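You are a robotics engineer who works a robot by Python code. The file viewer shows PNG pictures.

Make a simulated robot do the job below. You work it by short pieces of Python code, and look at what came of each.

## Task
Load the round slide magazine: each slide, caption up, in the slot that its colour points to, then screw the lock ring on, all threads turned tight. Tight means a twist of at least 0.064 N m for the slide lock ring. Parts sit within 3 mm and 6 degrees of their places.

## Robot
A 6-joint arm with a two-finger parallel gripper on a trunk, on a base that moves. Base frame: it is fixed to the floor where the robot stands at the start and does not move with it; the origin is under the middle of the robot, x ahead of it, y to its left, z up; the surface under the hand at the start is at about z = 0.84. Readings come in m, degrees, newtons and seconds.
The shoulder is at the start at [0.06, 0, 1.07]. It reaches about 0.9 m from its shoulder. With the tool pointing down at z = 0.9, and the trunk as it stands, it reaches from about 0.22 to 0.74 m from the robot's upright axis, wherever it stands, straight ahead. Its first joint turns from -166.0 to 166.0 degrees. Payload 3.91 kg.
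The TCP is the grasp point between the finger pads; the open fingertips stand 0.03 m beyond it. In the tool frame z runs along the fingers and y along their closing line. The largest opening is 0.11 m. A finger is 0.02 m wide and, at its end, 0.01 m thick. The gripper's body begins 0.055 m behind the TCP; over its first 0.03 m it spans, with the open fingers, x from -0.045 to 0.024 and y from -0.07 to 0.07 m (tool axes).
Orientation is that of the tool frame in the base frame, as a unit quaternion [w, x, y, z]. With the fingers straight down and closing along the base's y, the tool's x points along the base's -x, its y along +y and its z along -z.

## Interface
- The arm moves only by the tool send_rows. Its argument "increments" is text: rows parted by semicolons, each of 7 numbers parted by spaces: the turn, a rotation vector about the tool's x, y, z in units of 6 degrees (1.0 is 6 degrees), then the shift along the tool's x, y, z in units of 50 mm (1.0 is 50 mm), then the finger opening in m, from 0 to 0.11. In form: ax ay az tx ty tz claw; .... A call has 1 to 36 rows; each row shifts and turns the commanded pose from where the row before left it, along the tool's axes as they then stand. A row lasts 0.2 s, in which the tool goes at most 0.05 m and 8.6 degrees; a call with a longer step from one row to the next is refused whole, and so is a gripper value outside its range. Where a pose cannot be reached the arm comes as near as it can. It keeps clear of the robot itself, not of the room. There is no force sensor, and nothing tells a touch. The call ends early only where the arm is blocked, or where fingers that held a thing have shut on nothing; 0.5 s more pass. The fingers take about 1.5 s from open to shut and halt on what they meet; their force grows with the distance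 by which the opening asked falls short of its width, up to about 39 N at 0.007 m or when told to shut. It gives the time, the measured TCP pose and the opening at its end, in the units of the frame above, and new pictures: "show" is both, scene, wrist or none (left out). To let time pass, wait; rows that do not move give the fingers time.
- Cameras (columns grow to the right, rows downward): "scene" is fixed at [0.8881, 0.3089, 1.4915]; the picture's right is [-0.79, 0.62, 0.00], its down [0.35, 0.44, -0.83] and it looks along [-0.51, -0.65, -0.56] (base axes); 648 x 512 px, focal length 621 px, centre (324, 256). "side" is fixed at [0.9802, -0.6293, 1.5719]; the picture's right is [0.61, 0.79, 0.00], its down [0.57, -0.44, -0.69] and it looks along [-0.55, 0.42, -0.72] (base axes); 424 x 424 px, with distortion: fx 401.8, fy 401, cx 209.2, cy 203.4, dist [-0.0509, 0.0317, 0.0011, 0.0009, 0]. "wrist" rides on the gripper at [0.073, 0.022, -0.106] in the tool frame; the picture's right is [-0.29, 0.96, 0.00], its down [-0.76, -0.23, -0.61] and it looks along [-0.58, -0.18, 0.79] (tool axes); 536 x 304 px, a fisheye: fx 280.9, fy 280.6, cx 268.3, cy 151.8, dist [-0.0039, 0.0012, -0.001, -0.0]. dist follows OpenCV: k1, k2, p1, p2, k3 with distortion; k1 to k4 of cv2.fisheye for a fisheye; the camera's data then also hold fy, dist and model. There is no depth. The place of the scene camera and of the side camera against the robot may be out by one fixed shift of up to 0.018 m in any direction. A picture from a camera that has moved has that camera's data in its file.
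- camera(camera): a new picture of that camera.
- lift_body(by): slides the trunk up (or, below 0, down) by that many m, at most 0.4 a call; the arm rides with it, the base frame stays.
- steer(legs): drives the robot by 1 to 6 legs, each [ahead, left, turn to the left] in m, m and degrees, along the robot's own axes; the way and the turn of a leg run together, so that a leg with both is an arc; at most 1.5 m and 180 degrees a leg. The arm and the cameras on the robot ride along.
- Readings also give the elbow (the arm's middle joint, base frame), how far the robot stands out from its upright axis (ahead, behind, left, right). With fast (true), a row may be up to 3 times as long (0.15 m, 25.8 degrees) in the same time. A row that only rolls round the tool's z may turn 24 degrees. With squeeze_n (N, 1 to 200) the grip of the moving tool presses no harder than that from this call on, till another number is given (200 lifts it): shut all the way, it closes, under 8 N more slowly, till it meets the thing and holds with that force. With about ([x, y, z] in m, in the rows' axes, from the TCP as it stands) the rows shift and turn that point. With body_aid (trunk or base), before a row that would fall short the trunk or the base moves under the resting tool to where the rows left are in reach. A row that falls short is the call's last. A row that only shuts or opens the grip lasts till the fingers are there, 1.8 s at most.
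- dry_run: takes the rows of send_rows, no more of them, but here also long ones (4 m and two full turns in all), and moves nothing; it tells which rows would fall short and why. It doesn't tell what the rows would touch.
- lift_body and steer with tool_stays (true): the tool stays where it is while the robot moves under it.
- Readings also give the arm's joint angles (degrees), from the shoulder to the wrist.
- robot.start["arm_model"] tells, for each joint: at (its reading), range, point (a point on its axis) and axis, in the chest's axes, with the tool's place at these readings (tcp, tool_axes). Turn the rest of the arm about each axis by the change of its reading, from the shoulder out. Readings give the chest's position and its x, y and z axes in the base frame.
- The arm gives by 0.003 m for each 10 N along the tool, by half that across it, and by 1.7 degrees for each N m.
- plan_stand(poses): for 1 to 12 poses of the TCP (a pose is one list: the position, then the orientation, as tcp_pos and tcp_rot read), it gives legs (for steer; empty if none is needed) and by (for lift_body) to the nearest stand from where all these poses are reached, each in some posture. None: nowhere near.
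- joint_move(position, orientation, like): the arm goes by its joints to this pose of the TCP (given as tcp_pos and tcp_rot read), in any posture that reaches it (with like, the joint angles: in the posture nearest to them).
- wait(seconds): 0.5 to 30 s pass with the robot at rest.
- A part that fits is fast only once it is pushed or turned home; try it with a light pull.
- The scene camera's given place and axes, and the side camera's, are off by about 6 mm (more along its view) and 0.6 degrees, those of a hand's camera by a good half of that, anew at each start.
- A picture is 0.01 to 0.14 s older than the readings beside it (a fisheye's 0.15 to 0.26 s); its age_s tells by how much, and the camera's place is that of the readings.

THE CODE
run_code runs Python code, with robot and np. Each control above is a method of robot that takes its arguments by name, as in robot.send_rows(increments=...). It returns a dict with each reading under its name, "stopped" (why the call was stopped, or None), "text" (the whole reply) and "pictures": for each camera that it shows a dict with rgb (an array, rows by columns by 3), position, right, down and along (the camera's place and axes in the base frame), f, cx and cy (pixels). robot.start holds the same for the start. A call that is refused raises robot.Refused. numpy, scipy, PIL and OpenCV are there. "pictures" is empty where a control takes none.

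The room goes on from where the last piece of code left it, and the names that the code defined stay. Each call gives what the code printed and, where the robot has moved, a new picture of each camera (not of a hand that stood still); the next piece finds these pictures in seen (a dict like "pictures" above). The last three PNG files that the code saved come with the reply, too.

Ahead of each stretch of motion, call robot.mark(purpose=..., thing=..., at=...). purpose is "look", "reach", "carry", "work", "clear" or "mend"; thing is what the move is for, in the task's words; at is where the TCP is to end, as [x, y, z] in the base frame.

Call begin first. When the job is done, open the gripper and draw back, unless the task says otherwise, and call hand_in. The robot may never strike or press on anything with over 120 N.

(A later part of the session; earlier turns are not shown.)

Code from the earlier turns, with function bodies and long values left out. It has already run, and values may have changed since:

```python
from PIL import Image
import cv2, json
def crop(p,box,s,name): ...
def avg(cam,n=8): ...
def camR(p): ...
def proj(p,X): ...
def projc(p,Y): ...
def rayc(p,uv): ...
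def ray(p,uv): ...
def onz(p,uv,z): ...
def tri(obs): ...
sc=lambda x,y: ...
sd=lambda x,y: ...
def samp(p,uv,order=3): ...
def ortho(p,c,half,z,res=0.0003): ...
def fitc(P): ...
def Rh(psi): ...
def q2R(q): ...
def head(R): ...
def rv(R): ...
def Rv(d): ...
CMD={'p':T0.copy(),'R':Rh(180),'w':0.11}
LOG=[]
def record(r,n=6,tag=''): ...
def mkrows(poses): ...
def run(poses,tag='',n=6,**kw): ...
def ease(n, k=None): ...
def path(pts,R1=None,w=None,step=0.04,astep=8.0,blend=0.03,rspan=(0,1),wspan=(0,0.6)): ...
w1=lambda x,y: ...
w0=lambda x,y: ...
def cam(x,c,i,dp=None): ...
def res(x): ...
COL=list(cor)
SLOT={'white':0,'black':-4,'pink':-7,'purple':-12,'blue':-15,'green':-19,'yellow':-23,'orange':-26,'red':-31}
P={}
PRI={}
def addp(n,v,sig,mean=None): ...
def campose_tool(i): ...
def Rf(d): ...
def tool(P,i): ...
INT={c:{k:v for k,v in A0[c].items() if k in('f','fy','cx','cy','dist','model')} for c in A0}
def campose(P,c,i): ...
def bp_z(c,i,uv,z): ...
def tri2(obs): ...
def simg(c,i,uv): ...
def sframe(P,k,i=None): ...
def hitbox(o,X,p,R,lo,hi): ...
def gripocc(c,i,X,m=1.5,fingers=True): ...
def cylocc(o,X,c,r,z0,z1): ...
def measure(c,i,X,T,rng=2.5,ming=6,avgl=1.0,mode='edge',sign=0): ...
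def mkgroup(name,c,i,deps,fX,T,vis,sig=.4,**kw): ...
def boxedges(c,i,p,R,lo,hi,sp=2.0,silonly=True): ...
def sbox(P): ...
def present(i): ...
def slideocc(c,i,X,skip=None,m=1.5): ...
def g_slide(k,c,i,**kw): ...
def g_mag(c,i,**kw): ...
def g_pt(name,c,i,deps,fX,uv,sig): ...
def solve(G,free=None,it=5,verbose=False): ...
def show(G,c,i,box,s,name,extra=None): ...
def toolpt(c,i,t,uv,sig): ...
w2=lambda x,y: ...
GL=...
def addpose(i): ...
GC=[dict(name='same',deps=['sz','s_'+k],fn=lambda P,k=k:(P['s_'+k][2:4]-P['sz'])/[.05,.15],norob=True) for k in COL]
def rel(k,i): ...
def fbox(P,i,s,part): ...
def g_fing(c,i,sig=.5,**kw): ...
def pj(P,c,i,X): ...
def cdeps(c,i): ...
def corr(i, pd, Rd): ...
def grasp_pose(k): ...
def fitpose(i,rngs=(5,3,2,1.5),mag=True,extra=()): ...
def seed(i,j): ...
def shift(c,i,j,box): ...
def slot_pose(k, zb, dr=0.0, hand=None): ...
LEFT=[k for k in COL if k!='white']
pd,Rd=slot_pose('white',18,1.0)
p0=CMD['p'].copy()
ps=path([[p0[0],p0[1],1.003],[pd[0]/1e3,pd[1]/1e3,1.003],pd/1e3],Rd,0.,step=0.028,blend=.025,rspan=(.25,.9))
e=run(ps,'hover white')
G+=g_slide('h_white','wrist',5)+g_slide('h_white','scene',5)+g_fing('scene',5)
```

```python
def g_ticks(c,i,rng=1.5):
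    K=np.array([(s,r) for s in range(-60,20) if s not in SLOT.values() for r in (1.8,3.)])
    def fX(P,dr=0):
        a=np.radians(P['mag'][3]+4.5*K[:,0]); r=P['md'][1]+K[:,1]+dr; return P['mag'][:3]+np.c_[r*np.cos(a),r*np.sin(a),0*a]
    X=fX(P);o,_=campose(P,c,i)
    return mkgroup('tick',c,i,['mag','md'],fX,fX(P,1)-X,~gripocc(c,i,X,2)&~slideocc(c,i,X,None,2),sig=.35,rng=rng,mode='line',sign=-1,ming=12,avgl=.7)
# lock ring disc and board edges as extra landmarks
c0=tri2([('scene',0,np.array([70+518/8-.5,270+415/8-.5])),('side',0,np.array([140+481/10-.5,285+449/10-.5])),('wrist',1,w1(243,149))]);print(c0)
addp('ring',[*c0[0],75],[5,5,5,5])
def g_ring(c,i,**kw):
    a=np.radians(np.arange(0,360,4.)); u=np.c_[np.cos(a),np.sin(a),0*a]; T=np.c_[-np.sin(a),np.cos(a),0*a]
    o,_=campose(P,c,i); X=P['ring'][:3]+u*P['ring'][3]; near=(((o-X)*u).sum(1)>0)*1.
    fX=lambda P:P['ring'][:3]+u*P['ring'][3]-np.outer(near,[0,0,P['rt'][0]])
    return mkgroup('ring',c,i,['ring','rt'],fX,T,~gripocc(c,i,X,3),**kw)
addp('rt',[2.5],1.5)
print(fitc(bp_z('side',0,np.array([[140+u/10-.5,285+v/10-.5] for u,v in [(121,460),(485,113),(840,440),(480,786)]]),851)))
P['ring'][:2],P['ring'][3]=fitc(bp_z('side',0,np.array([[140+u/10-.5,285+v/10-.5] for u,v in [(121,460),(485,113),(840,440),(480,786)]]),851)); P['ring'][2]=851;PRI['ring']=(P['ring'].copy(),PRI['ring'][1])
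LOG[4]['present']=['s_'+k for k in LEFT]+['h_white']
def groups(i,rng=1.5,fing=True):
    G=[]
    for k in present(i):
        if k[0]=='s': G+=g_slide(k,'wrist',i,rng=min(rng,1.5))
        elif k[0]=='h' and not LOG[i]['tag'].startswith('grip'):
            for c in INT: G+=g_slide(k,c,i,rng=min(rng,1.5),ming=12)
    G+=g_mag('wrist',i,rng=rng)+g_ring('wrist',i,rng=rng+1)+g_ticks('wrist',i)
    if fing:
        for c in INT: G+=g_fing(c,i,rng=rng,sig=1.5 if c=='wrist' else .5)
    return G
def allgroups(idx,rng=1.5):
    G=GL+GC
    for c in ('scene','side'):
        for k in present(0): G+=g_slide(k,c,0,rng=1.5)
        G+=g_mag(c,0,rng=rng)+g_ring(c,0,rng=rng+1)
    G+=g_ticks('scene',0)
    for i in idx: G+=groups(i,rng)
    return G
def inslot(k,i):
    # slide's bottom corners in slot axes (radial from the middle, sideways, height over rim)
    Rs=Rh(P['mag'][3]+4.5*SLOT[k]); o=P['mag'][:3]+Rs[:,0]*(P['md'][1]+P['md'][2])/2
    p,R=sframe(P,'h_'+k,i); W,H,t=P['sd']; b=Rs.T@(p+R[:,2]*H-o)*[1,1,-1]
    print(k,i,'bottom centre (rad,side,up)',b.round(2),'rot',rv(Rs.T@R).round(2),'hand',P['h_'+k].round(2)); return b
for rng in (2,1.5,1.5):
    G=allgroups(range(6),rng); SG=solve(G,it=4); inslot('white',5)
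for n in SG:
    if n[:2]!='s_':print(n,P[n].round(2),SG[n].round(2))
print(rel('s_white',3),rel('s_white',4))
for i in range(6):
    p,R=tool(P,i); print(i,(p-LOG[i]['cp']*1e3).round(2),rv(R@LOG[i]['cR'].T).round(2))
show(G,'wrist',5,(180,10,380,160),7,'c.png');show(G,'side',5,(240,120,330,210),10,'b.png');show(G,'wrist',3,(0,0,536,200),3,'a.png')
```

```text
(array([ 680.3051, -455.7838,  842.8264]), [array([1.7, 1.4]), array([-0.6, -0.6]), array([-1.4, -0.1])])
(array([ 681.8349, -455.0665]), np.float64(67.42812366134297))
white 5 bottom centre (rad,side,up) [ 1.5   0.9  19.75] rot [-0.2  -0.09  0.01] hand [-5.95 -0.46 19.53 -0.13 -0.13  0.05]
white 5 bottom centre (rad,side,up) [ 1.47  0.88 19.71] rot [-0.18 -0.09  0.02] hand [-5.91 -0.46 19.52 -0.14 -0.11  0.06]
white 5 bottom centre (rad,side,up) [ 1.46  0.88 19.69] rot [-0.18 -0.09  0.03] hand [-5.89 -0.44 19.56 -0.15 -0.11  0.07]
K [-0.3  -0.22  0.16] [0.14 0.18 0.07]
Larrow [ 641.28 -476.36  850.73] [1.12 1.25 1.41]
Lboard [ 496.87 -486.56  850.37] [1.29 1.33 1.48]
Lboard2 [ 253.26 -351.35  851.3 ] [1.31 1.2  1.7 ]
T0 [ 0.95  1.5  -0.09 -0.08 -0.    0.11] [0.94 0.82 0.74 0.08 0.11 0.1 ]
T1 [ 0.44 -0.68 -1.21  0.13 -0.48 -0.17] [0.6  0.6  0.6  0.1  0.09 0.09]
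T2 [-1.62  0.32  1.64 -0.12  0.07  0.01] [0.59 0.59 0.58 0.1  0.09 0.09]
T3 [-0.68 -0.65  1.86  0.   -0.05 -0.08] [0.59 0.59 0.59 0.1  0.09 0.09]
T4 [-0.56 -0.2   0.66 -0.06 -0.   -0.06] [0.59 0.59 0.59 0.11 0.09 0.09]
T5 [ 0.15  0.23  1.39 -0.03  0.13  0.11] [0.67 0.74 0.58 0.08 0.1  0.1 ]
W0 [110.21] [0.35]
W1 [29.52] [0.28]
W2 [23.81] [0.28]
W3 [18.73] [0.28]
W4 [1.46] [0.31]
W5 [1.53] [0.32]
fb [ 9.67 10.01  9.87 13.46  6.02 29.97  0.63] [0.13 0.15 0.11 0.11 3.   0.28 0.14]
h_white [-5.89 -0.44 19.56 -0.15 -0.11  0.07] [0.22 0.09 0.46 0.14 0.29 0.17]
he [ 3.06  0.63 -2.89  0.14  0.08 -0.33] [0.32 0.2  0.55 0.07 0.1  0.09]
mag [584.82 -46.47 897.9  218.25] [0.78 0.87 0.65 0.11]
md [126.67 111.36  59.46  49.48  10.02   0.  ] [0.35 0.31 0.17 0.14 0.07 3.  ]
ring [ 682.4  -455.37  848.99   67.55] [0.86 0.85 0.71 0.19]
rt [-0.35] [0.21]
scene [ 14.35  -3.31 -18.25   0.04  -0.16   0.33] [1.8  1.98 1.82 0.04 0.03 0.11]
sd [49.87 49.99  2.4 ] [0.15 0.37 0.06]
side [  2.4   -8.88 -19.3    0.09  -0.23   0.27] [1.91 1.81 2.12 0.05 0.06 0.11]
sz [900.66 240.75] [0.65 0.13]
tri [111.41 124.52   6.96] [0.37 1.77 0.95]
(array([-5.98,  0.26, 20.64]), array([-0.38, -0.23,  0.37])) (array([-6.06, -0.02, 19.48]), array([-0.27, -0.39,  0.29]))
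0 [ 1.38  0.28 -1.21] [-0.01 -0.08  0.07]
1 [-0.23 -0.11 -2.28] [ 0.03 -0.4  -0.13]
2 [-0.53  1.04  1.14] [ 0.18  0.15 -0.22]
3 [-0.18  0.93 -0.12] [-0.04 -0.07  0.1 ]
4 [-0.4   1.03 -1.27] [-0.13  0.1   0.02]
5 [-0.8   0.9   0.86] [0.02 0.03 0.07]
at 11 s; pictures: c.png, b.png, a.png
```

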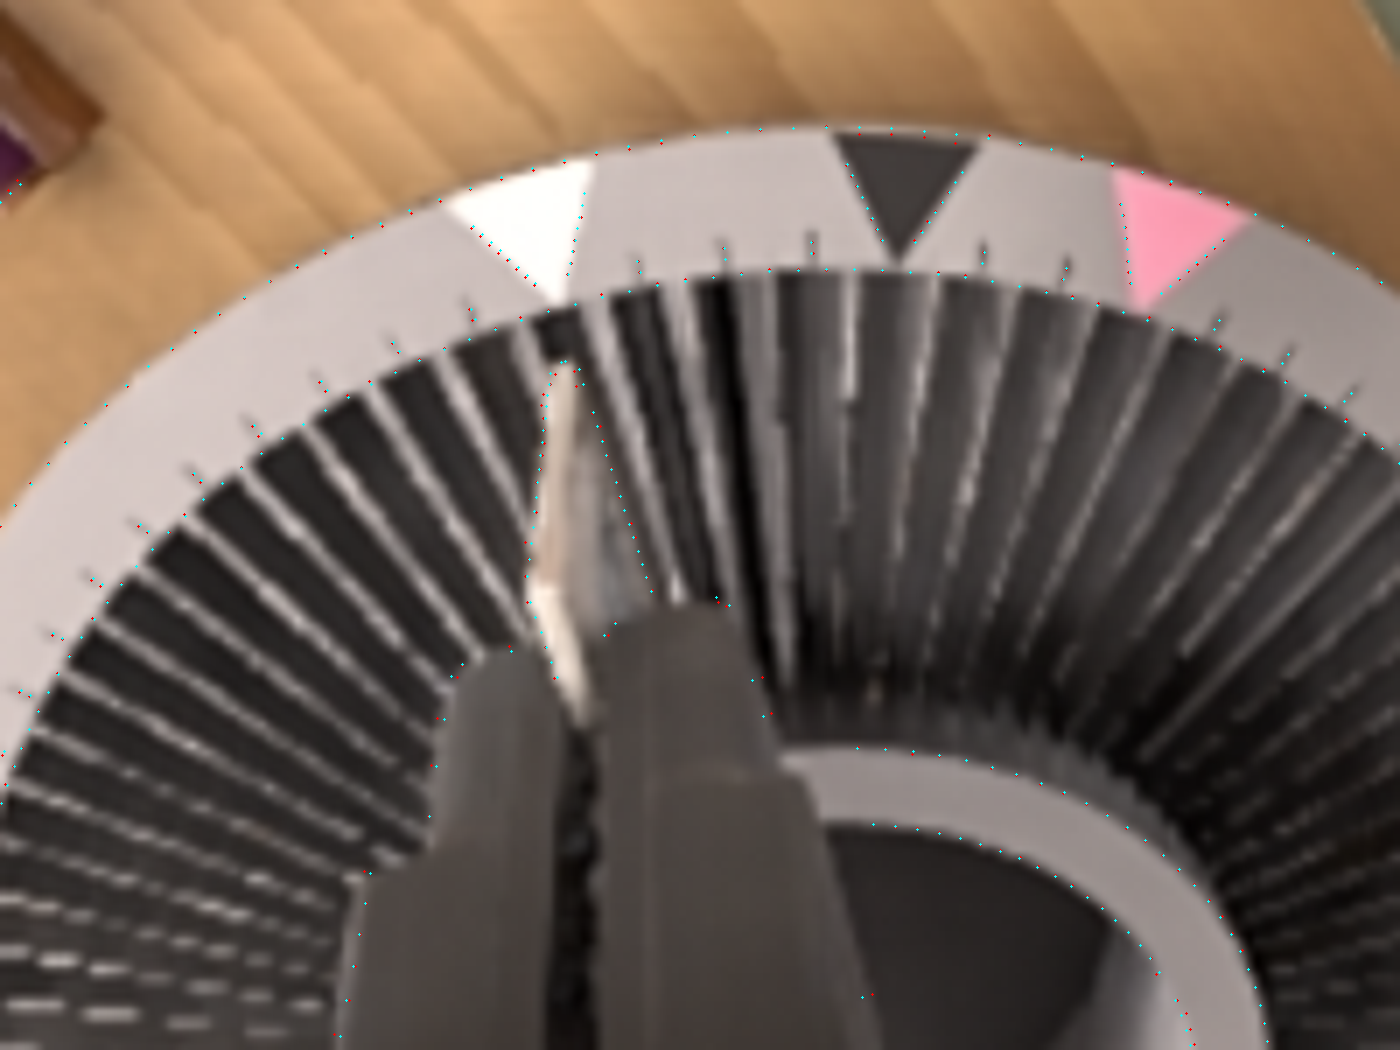

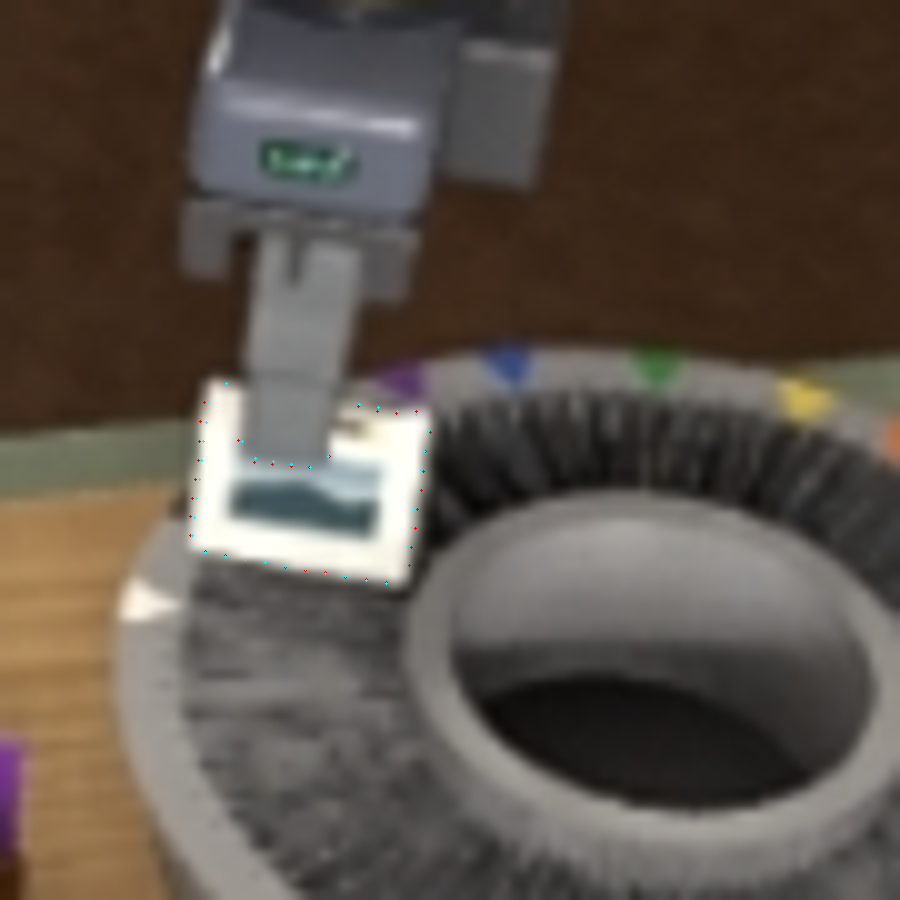

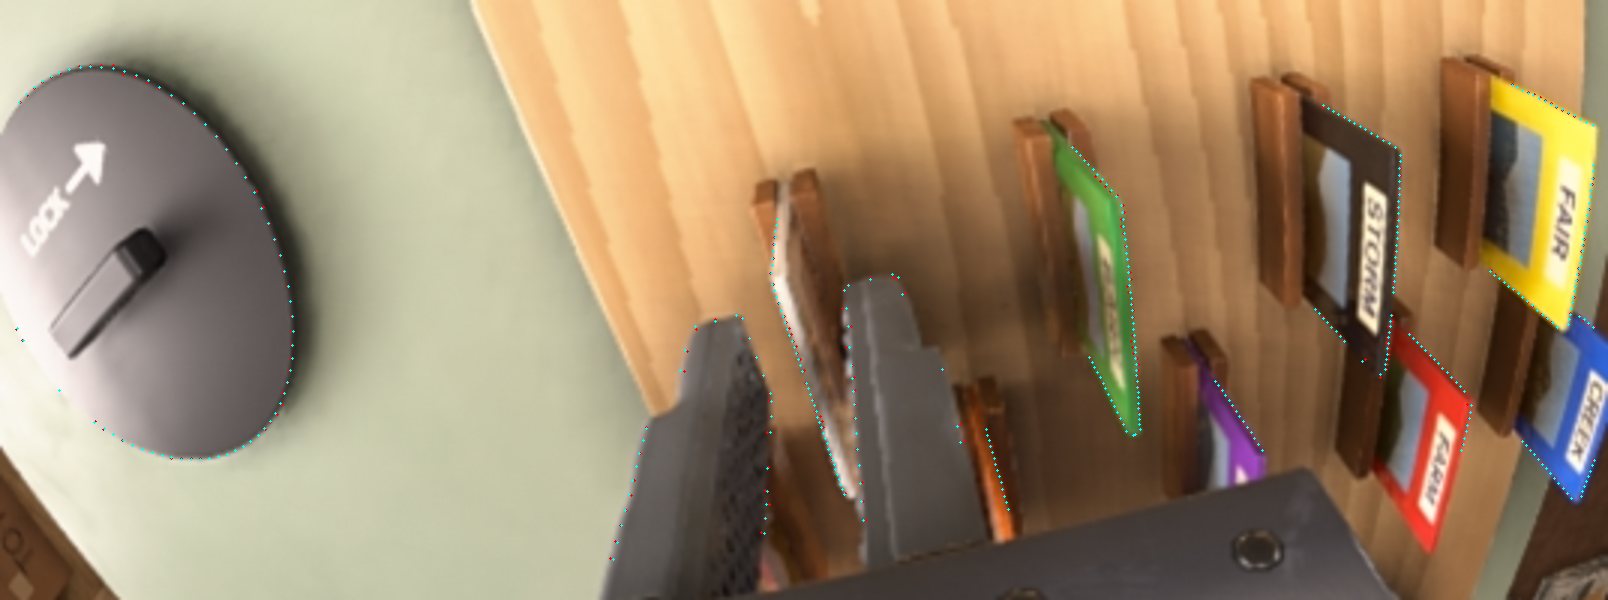

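```python
def fit_held(k,i,j):
    seed(i,j); fitpose(i,rngs=(4,2.5))
    for rng in (2,1.5):
        G=groups(i,rng); 
        GG=G+[g for q in range(i) if 'h_'+k in present(q) and 'G' in LOG[q] for g in LOG[q]['G'] if g['name']=='h_'+k and LOG[q].get('free')]
        solve(GG,['T%d'%i,'W%d'%i,'h_'+k],it=4)
    LOG[i]['G']=G; p,R=tool(P,i); print('  true-cmd',(p-LOG[i]['cp']*1e3).round(2),rv(R@LOG[i]['cR'].T).round(2))
    return inslot(k,i)
LOG[5]['G']=groups(5);LOG[5]['free']=True
pc,Rc=corr(5,*slot_pose('white',3.0,0.3)); print((pc-CMD['p'])*1e3,rv(Rc@CMD['R'].T))
e=run(path([pc+[0,0,.011],pc],Rc,0.,step=0.007,blend=.003),'low white'); e['present']=['s_'+k for k in LEFT]+['h_white'];e['free']=True
fit_held('white',6,5)
show(e['G'],'wrist',6,(200,20,340,140),8,'c.png');show(e['G'],'scene',6,(330,320,420,420),10,'b.png');crop(e['wrist'],(230,35,300,115),14,'a.png')
```

```text
[  1.4057   0.2643 -16.6829] [-0.2012 -0.0416  0.0269]
6 low white t 12.3 stopped None p [ 0.5134 -0.1025  0.9685] err mm [-0.   1.2 -1.1] rot err [-0.15 -0.2   0.08] w 0.0016 j [12.9, 36.9, 0.0, 85.1, 0.2, 57.8, -51.2] chest [0.0012, 0.0003, 1.0692]
pose 6 n 531 med px 0.17 true-cmd [-0.78  0.63  1.75] [0.29 0.04 0.13] true-camread [-0.27 -0.19  2.15 -0.05  0.18  0.15]
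  true-cmd [-0.72  0.77  1.62] [0.21 0.08 0.09]
white 6 bottom centre (rad,side,up) [ 0.17 -0.03  3.65] rot [-0.2  -0.01  0.14] hand [-6.01 -0.56 19.67 -0.17 -0.03  0.22]
at 12 s; pictures: scene, wrist, side, c.png, b.png, a.png
```

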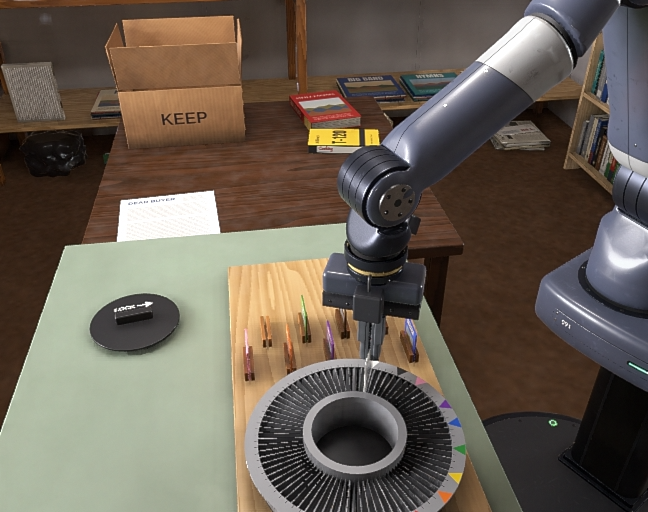

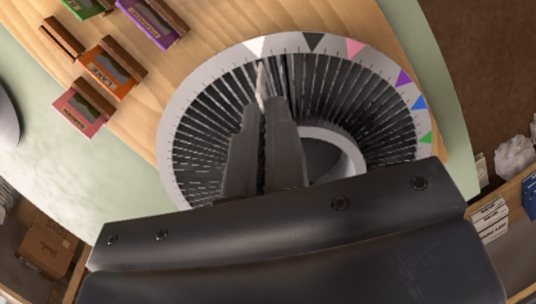

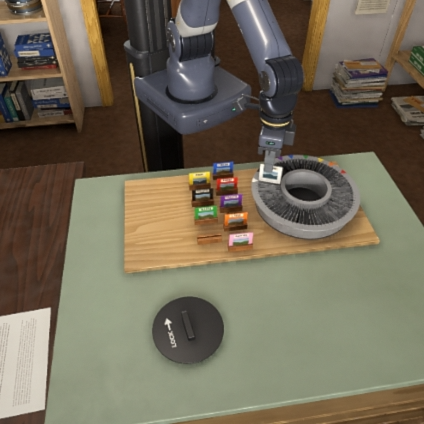

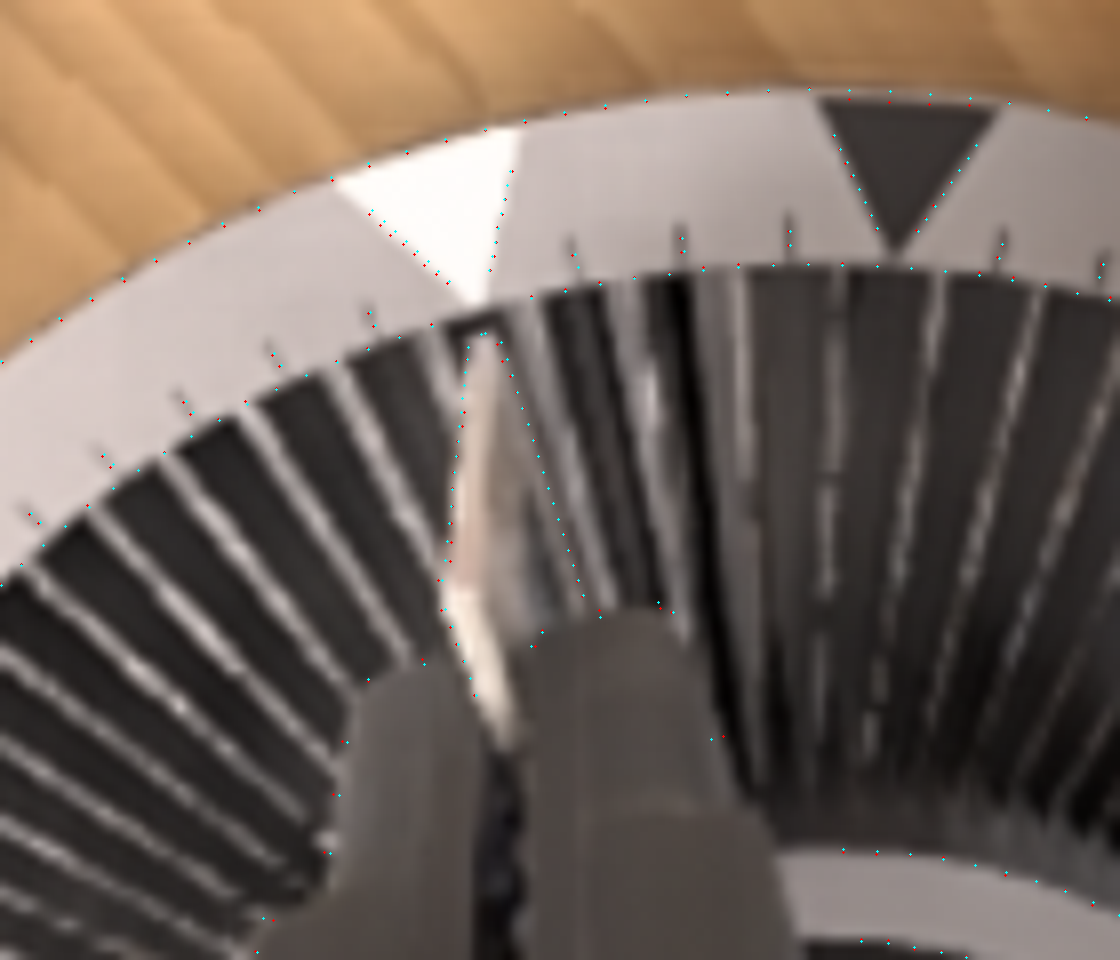

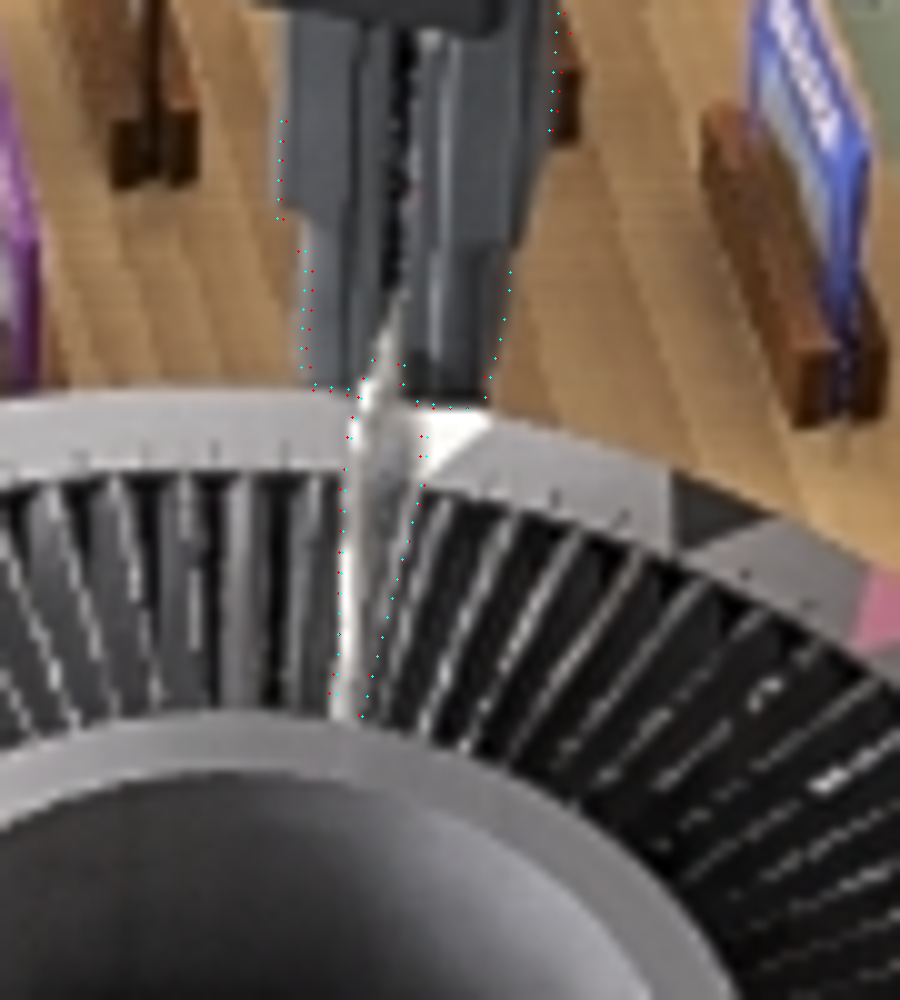

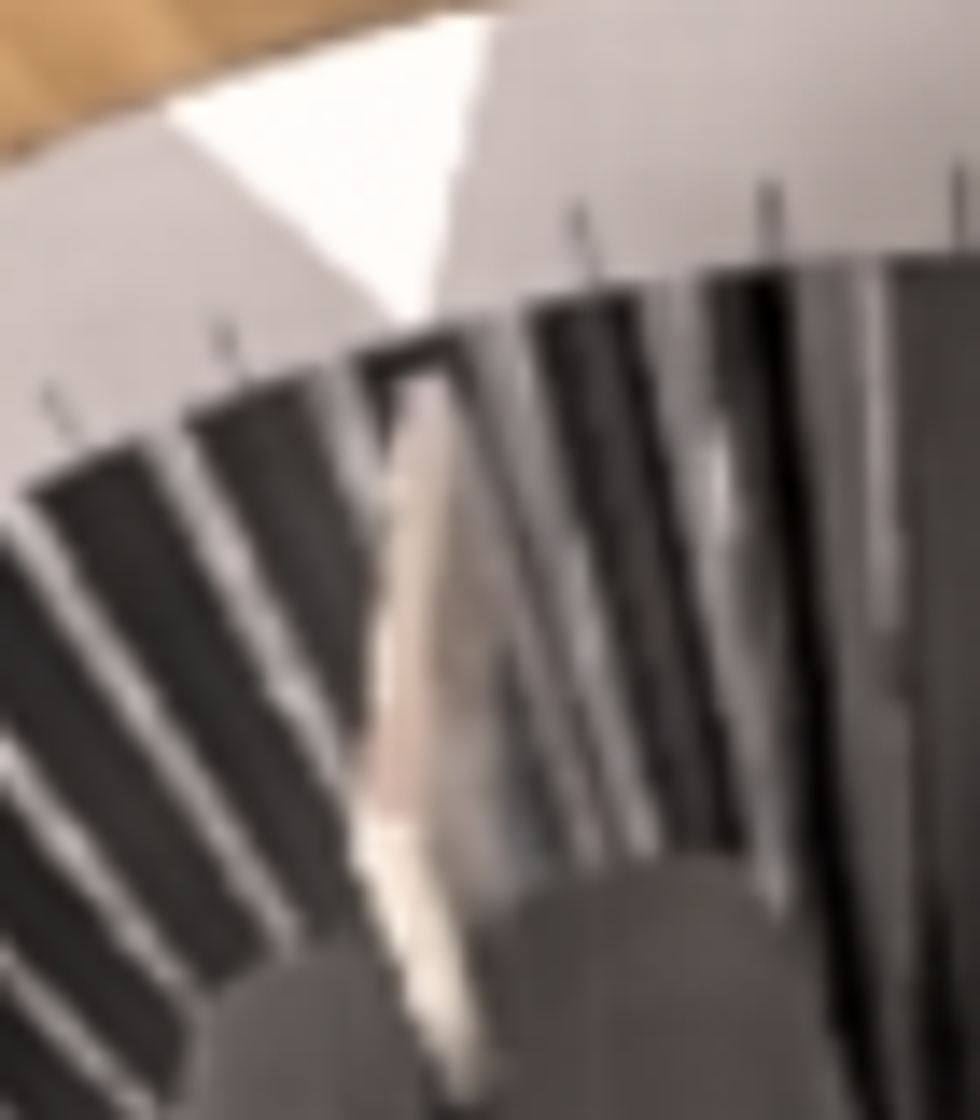

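```python
pc=CMD['p']+[0,0,-.014]
e=run(path([pc],None,0.,step=0.004),'enter white'); e['present']=['s_'+k for k in LEFT]+['h_white']
seed(7,6);G=fitpose(7);inslot('white',7)
print(shift('wrist',6,7,(252,84,268,112)))
def pair(c,idx,box,s,name):
    ims=[np.array(Image.fromarray(LOG[i][c]['rgb']).crop(box).resize(((box[2]-box[0])*s,(box[3]-box[1])*s),Image.BICUBIC)) for i in idx]
    Image.fromarray(np.hstack(ims)).save(name)
pair('wrist',(6,7),(230,35,300,125),10,'a.png');pair('scene',(6,7),(335,320,405,420),10,'b.png')
```

```text
7 enter white t 13.8 stopped None p [ 0.5125 -0.1014  0.9551] err mm [-0.9  2.3 -0.5] rot err [-0.15 -0.2   0.08] w 0.0016 j [12.8, 38.3, 0.0, 85.8, 0.2, 55.8, -51.1] chest [0.0012, 0.0003, 1.0692]
pose 7 n 501 med px 0.17 true-cmd [-0.29  0.09  1.42] [0.25 0.07 0.07] true-camread [-0.51 -2.06  2.02 -0.05  0.14  0.03]
white 7 bottom centre (rad,side,up) [  0.21  -0.8  -10.55] rot [-0.23 -0.04  0.15] hand [-6.01 -0.56 19.67 -0.17 -0.03  0.22]
(array([-0.16,  0.47]), 0.881)
at 14 s; pictures: scene, wrist, side, a.png, b.png
```

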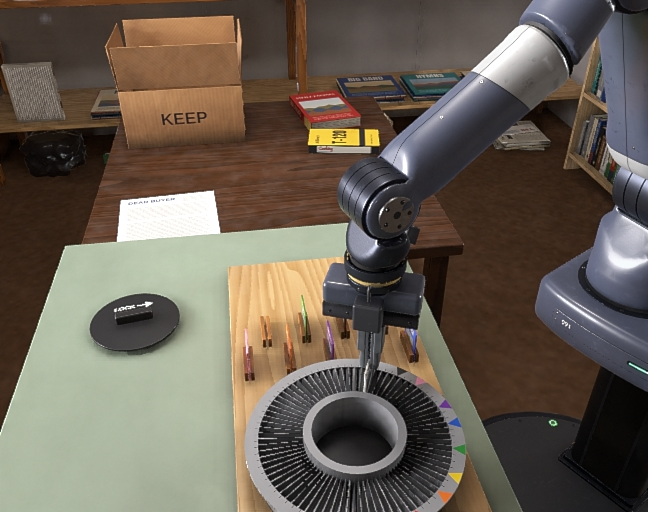

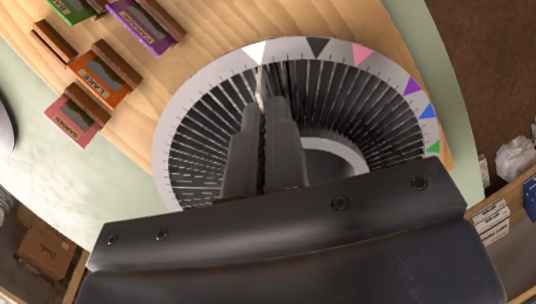

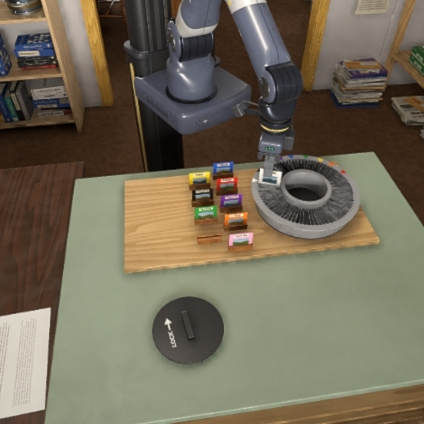

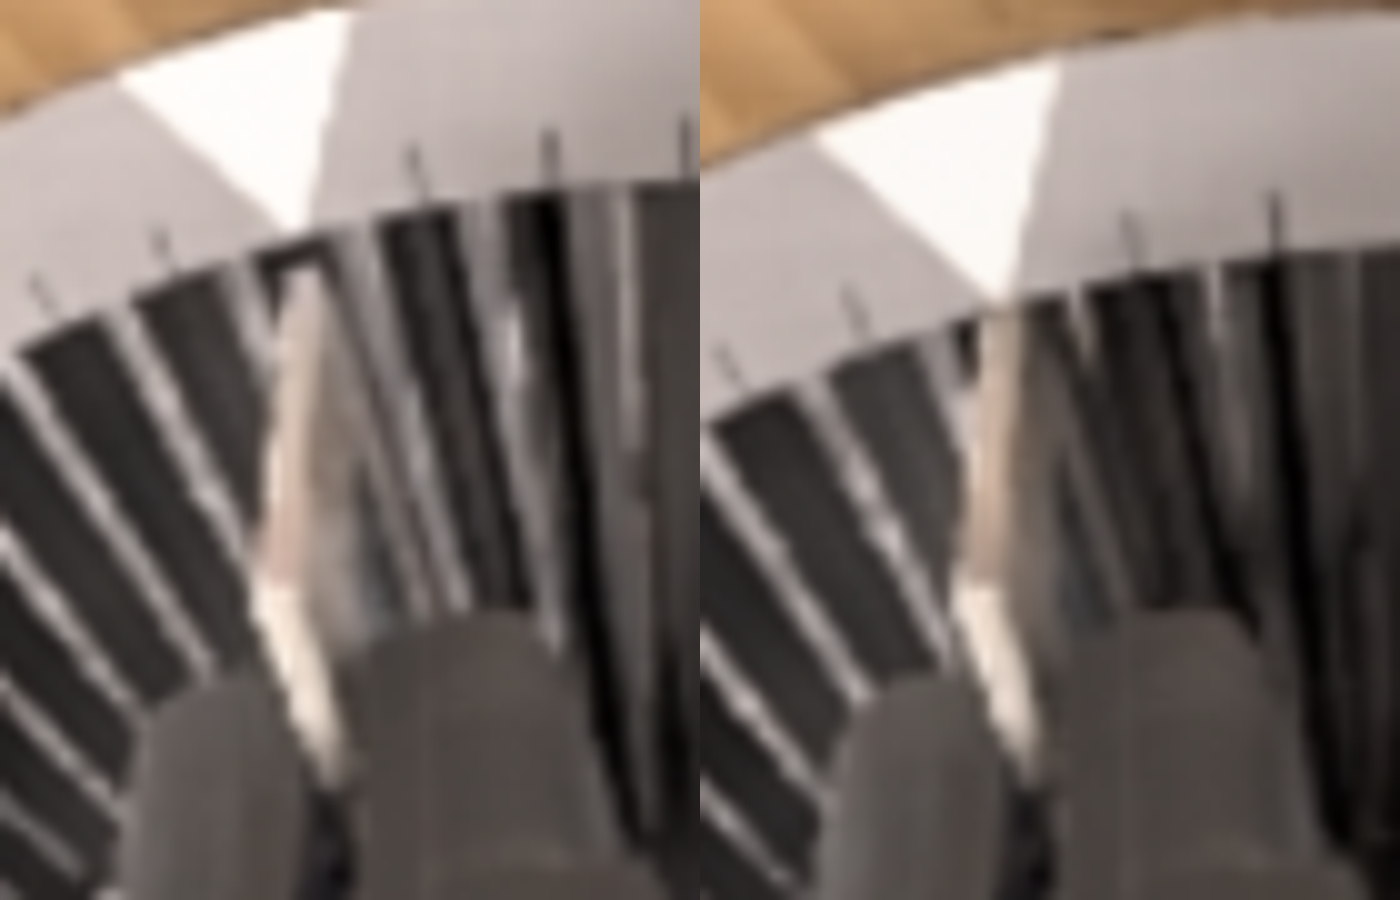

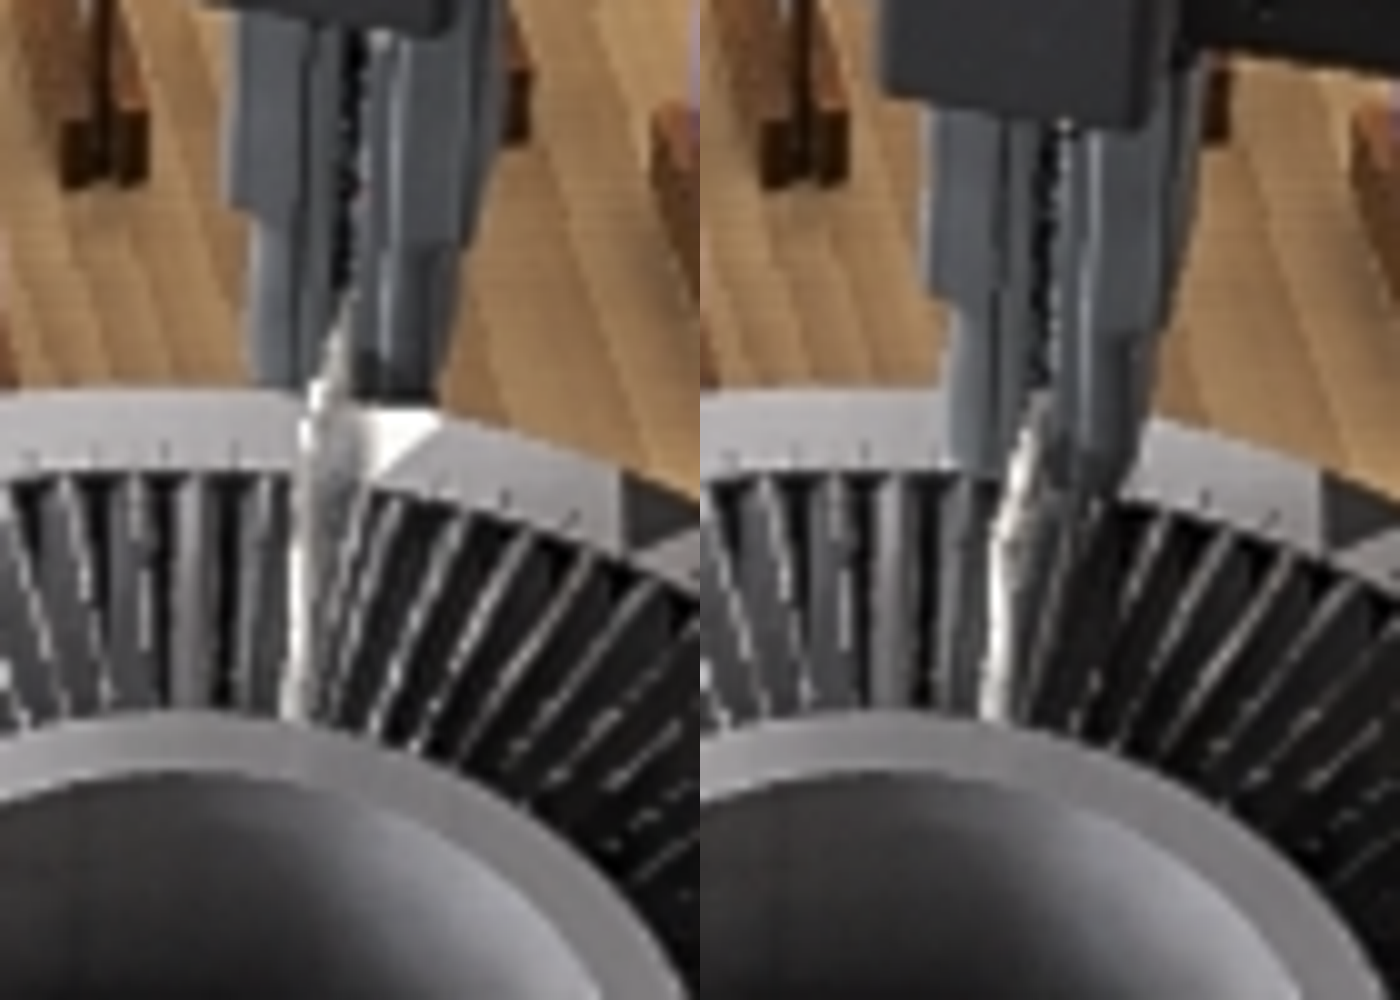

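```python
Rs=Rh(P['mag'][3]); pc=CMD['p']+Rs[:,1]*.0006+[0,0,-.027]
e=run(path([pc],None,0.,step=0.008),'seat white'); e['present']=['s_'+k for k in LEFT]+['h_white']
seed(8,7);G=fitpose(8);inslot('white',8)
print(shift('wrist',7,8,(252,92,268,112)))
pair('wrist',(7,8),(230,45,300,135),10,'a.png');pair('scene',(7,8),(335,320,405,420),10,'b.png')
```

```text
8 seat white t 15.4 stopped None p [ 0.5124 -0.1016  0.9278] err mm [-0.6  1.6 -0.8] rot err [-0.04 -0.16  0.08] w 0.0016 j [12.7, 41.0, 0.0, 87.0, 0.1, 51.8, -51.0] chest [0.0012, 0.0002, 1.0692]
pose 8 n 480 med px 0.19 true-cmd [-0.48 -0.03  0.15] [0.25 0.12 0.05] true-camread [-0.88 -1.61  1.13  0.01  0.24  0.06]
white 8 bottom centre (rad,side,up) [  0.48  -0.15 -38.82] rot [-0.25  0.    0.17] hand [-6.01 -0.56 19.67 -0.17 -0.03  0.22]
(array([ 0.07, -0.03]), 0.971)
at 15 s; pictures: scene, wrist, side, a.png, b.png
```

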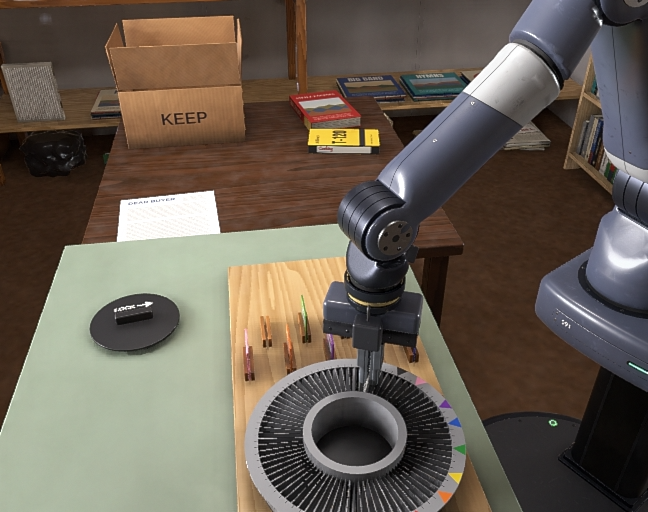

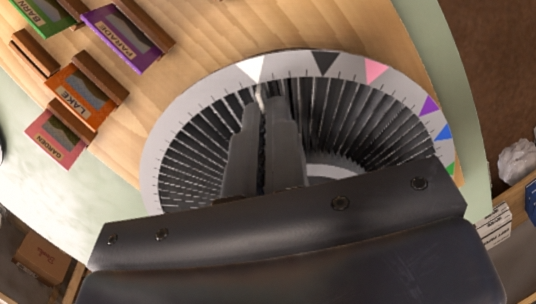

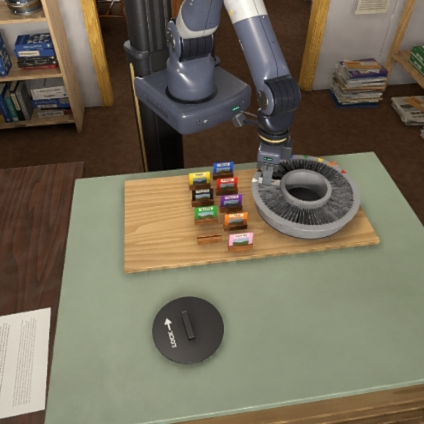

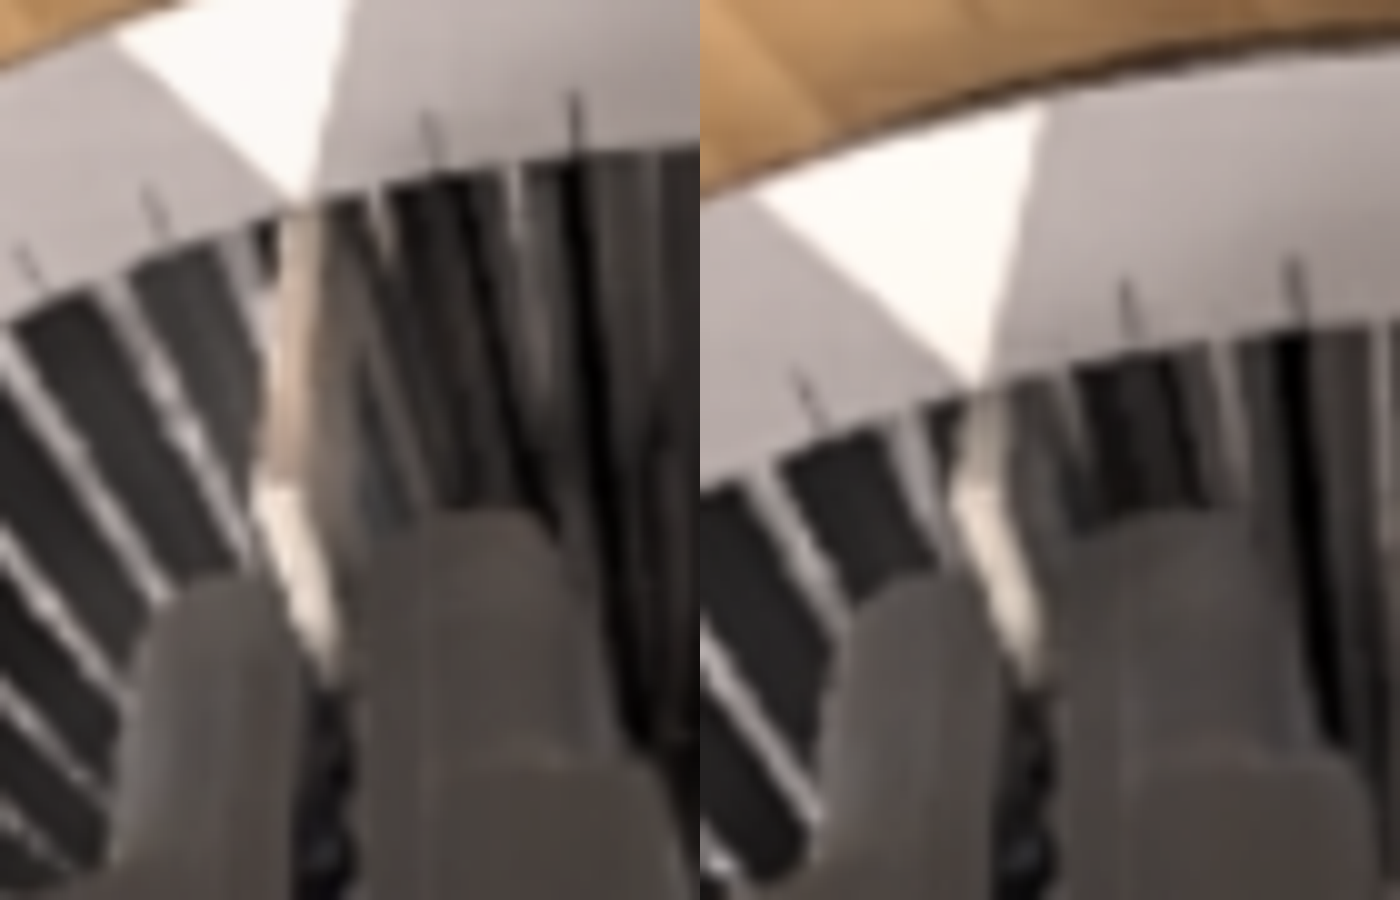

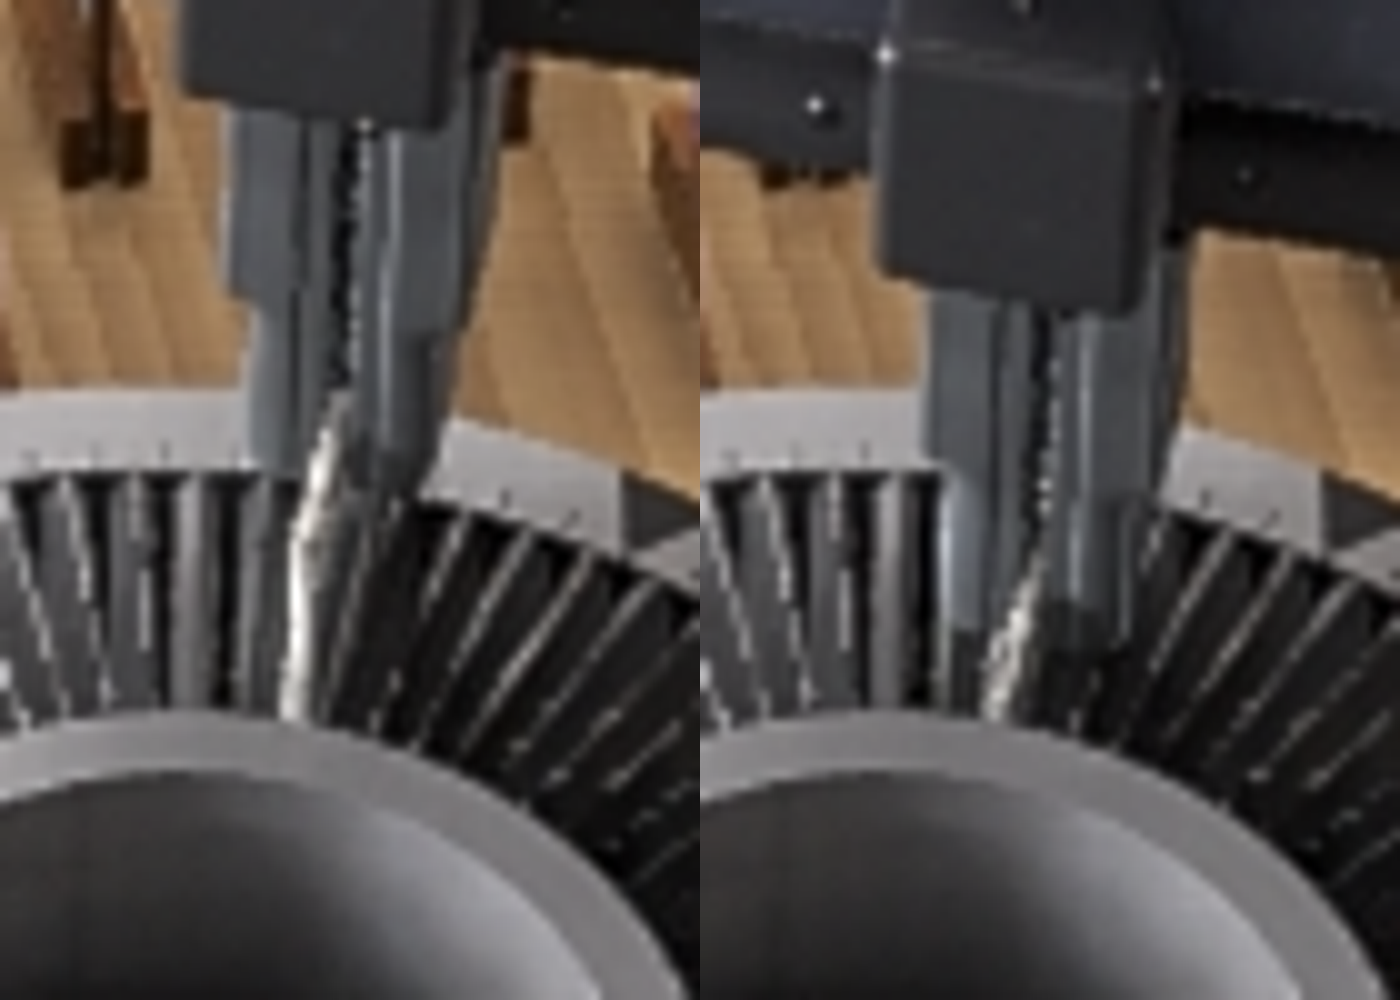

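```python
robot.mark(purpose='clear',thing='white slide',at=(CMD['p']+[0,0,.035]).tolist())
e=run([(CMD['p'],CMD['R'],0.009)],'release white'); e['present']=['s_'+k for k in LEFT]+['m_white']
def add_m(k,dz=8):
    psi=P['mag'][3]+4.5*SLOT[k]; addp('m_'+k,[*(P['mag'][:3]+Rh(psi)[:,0]*85.4+[0,0,dz]),psi,0,0],[1,1,4,1,.5,.5])
add_m('white')
seed(9,8);G=fitpose(9)
p,R=campose(P,'wrist',9)
pair('wrist',(8,9),(230,55,300,145),10,'a.png');pair('scene',(8,9),(335,320,405,420),10,'b.png');pair('side',(8,9),(240,145,300,205),12,'c.png')
```

```text
9 release white t 16.0 stopped None p [ 0.5125 -0.1035  0.9293] err mm [-0.5 -0.3  0.7] rot err [-0.15 -0.2   0.08] w 0.0091 j [12.8, 41.0, 0.0, 86.9, 0.1, 52.0, -51.0] chest [0.0012, 0.0003, 1.0692]
pose 9 n 480 med px 0.19 true-cmd [-0.08  0.07 -0.02] [0.13 0.09 0.03] true-camread [-0.6  -0.98  0.63 -0.08  0.16  0.03]
at 16 s; pictures: scene, wrist, side, a.png, b.png, c.png
```

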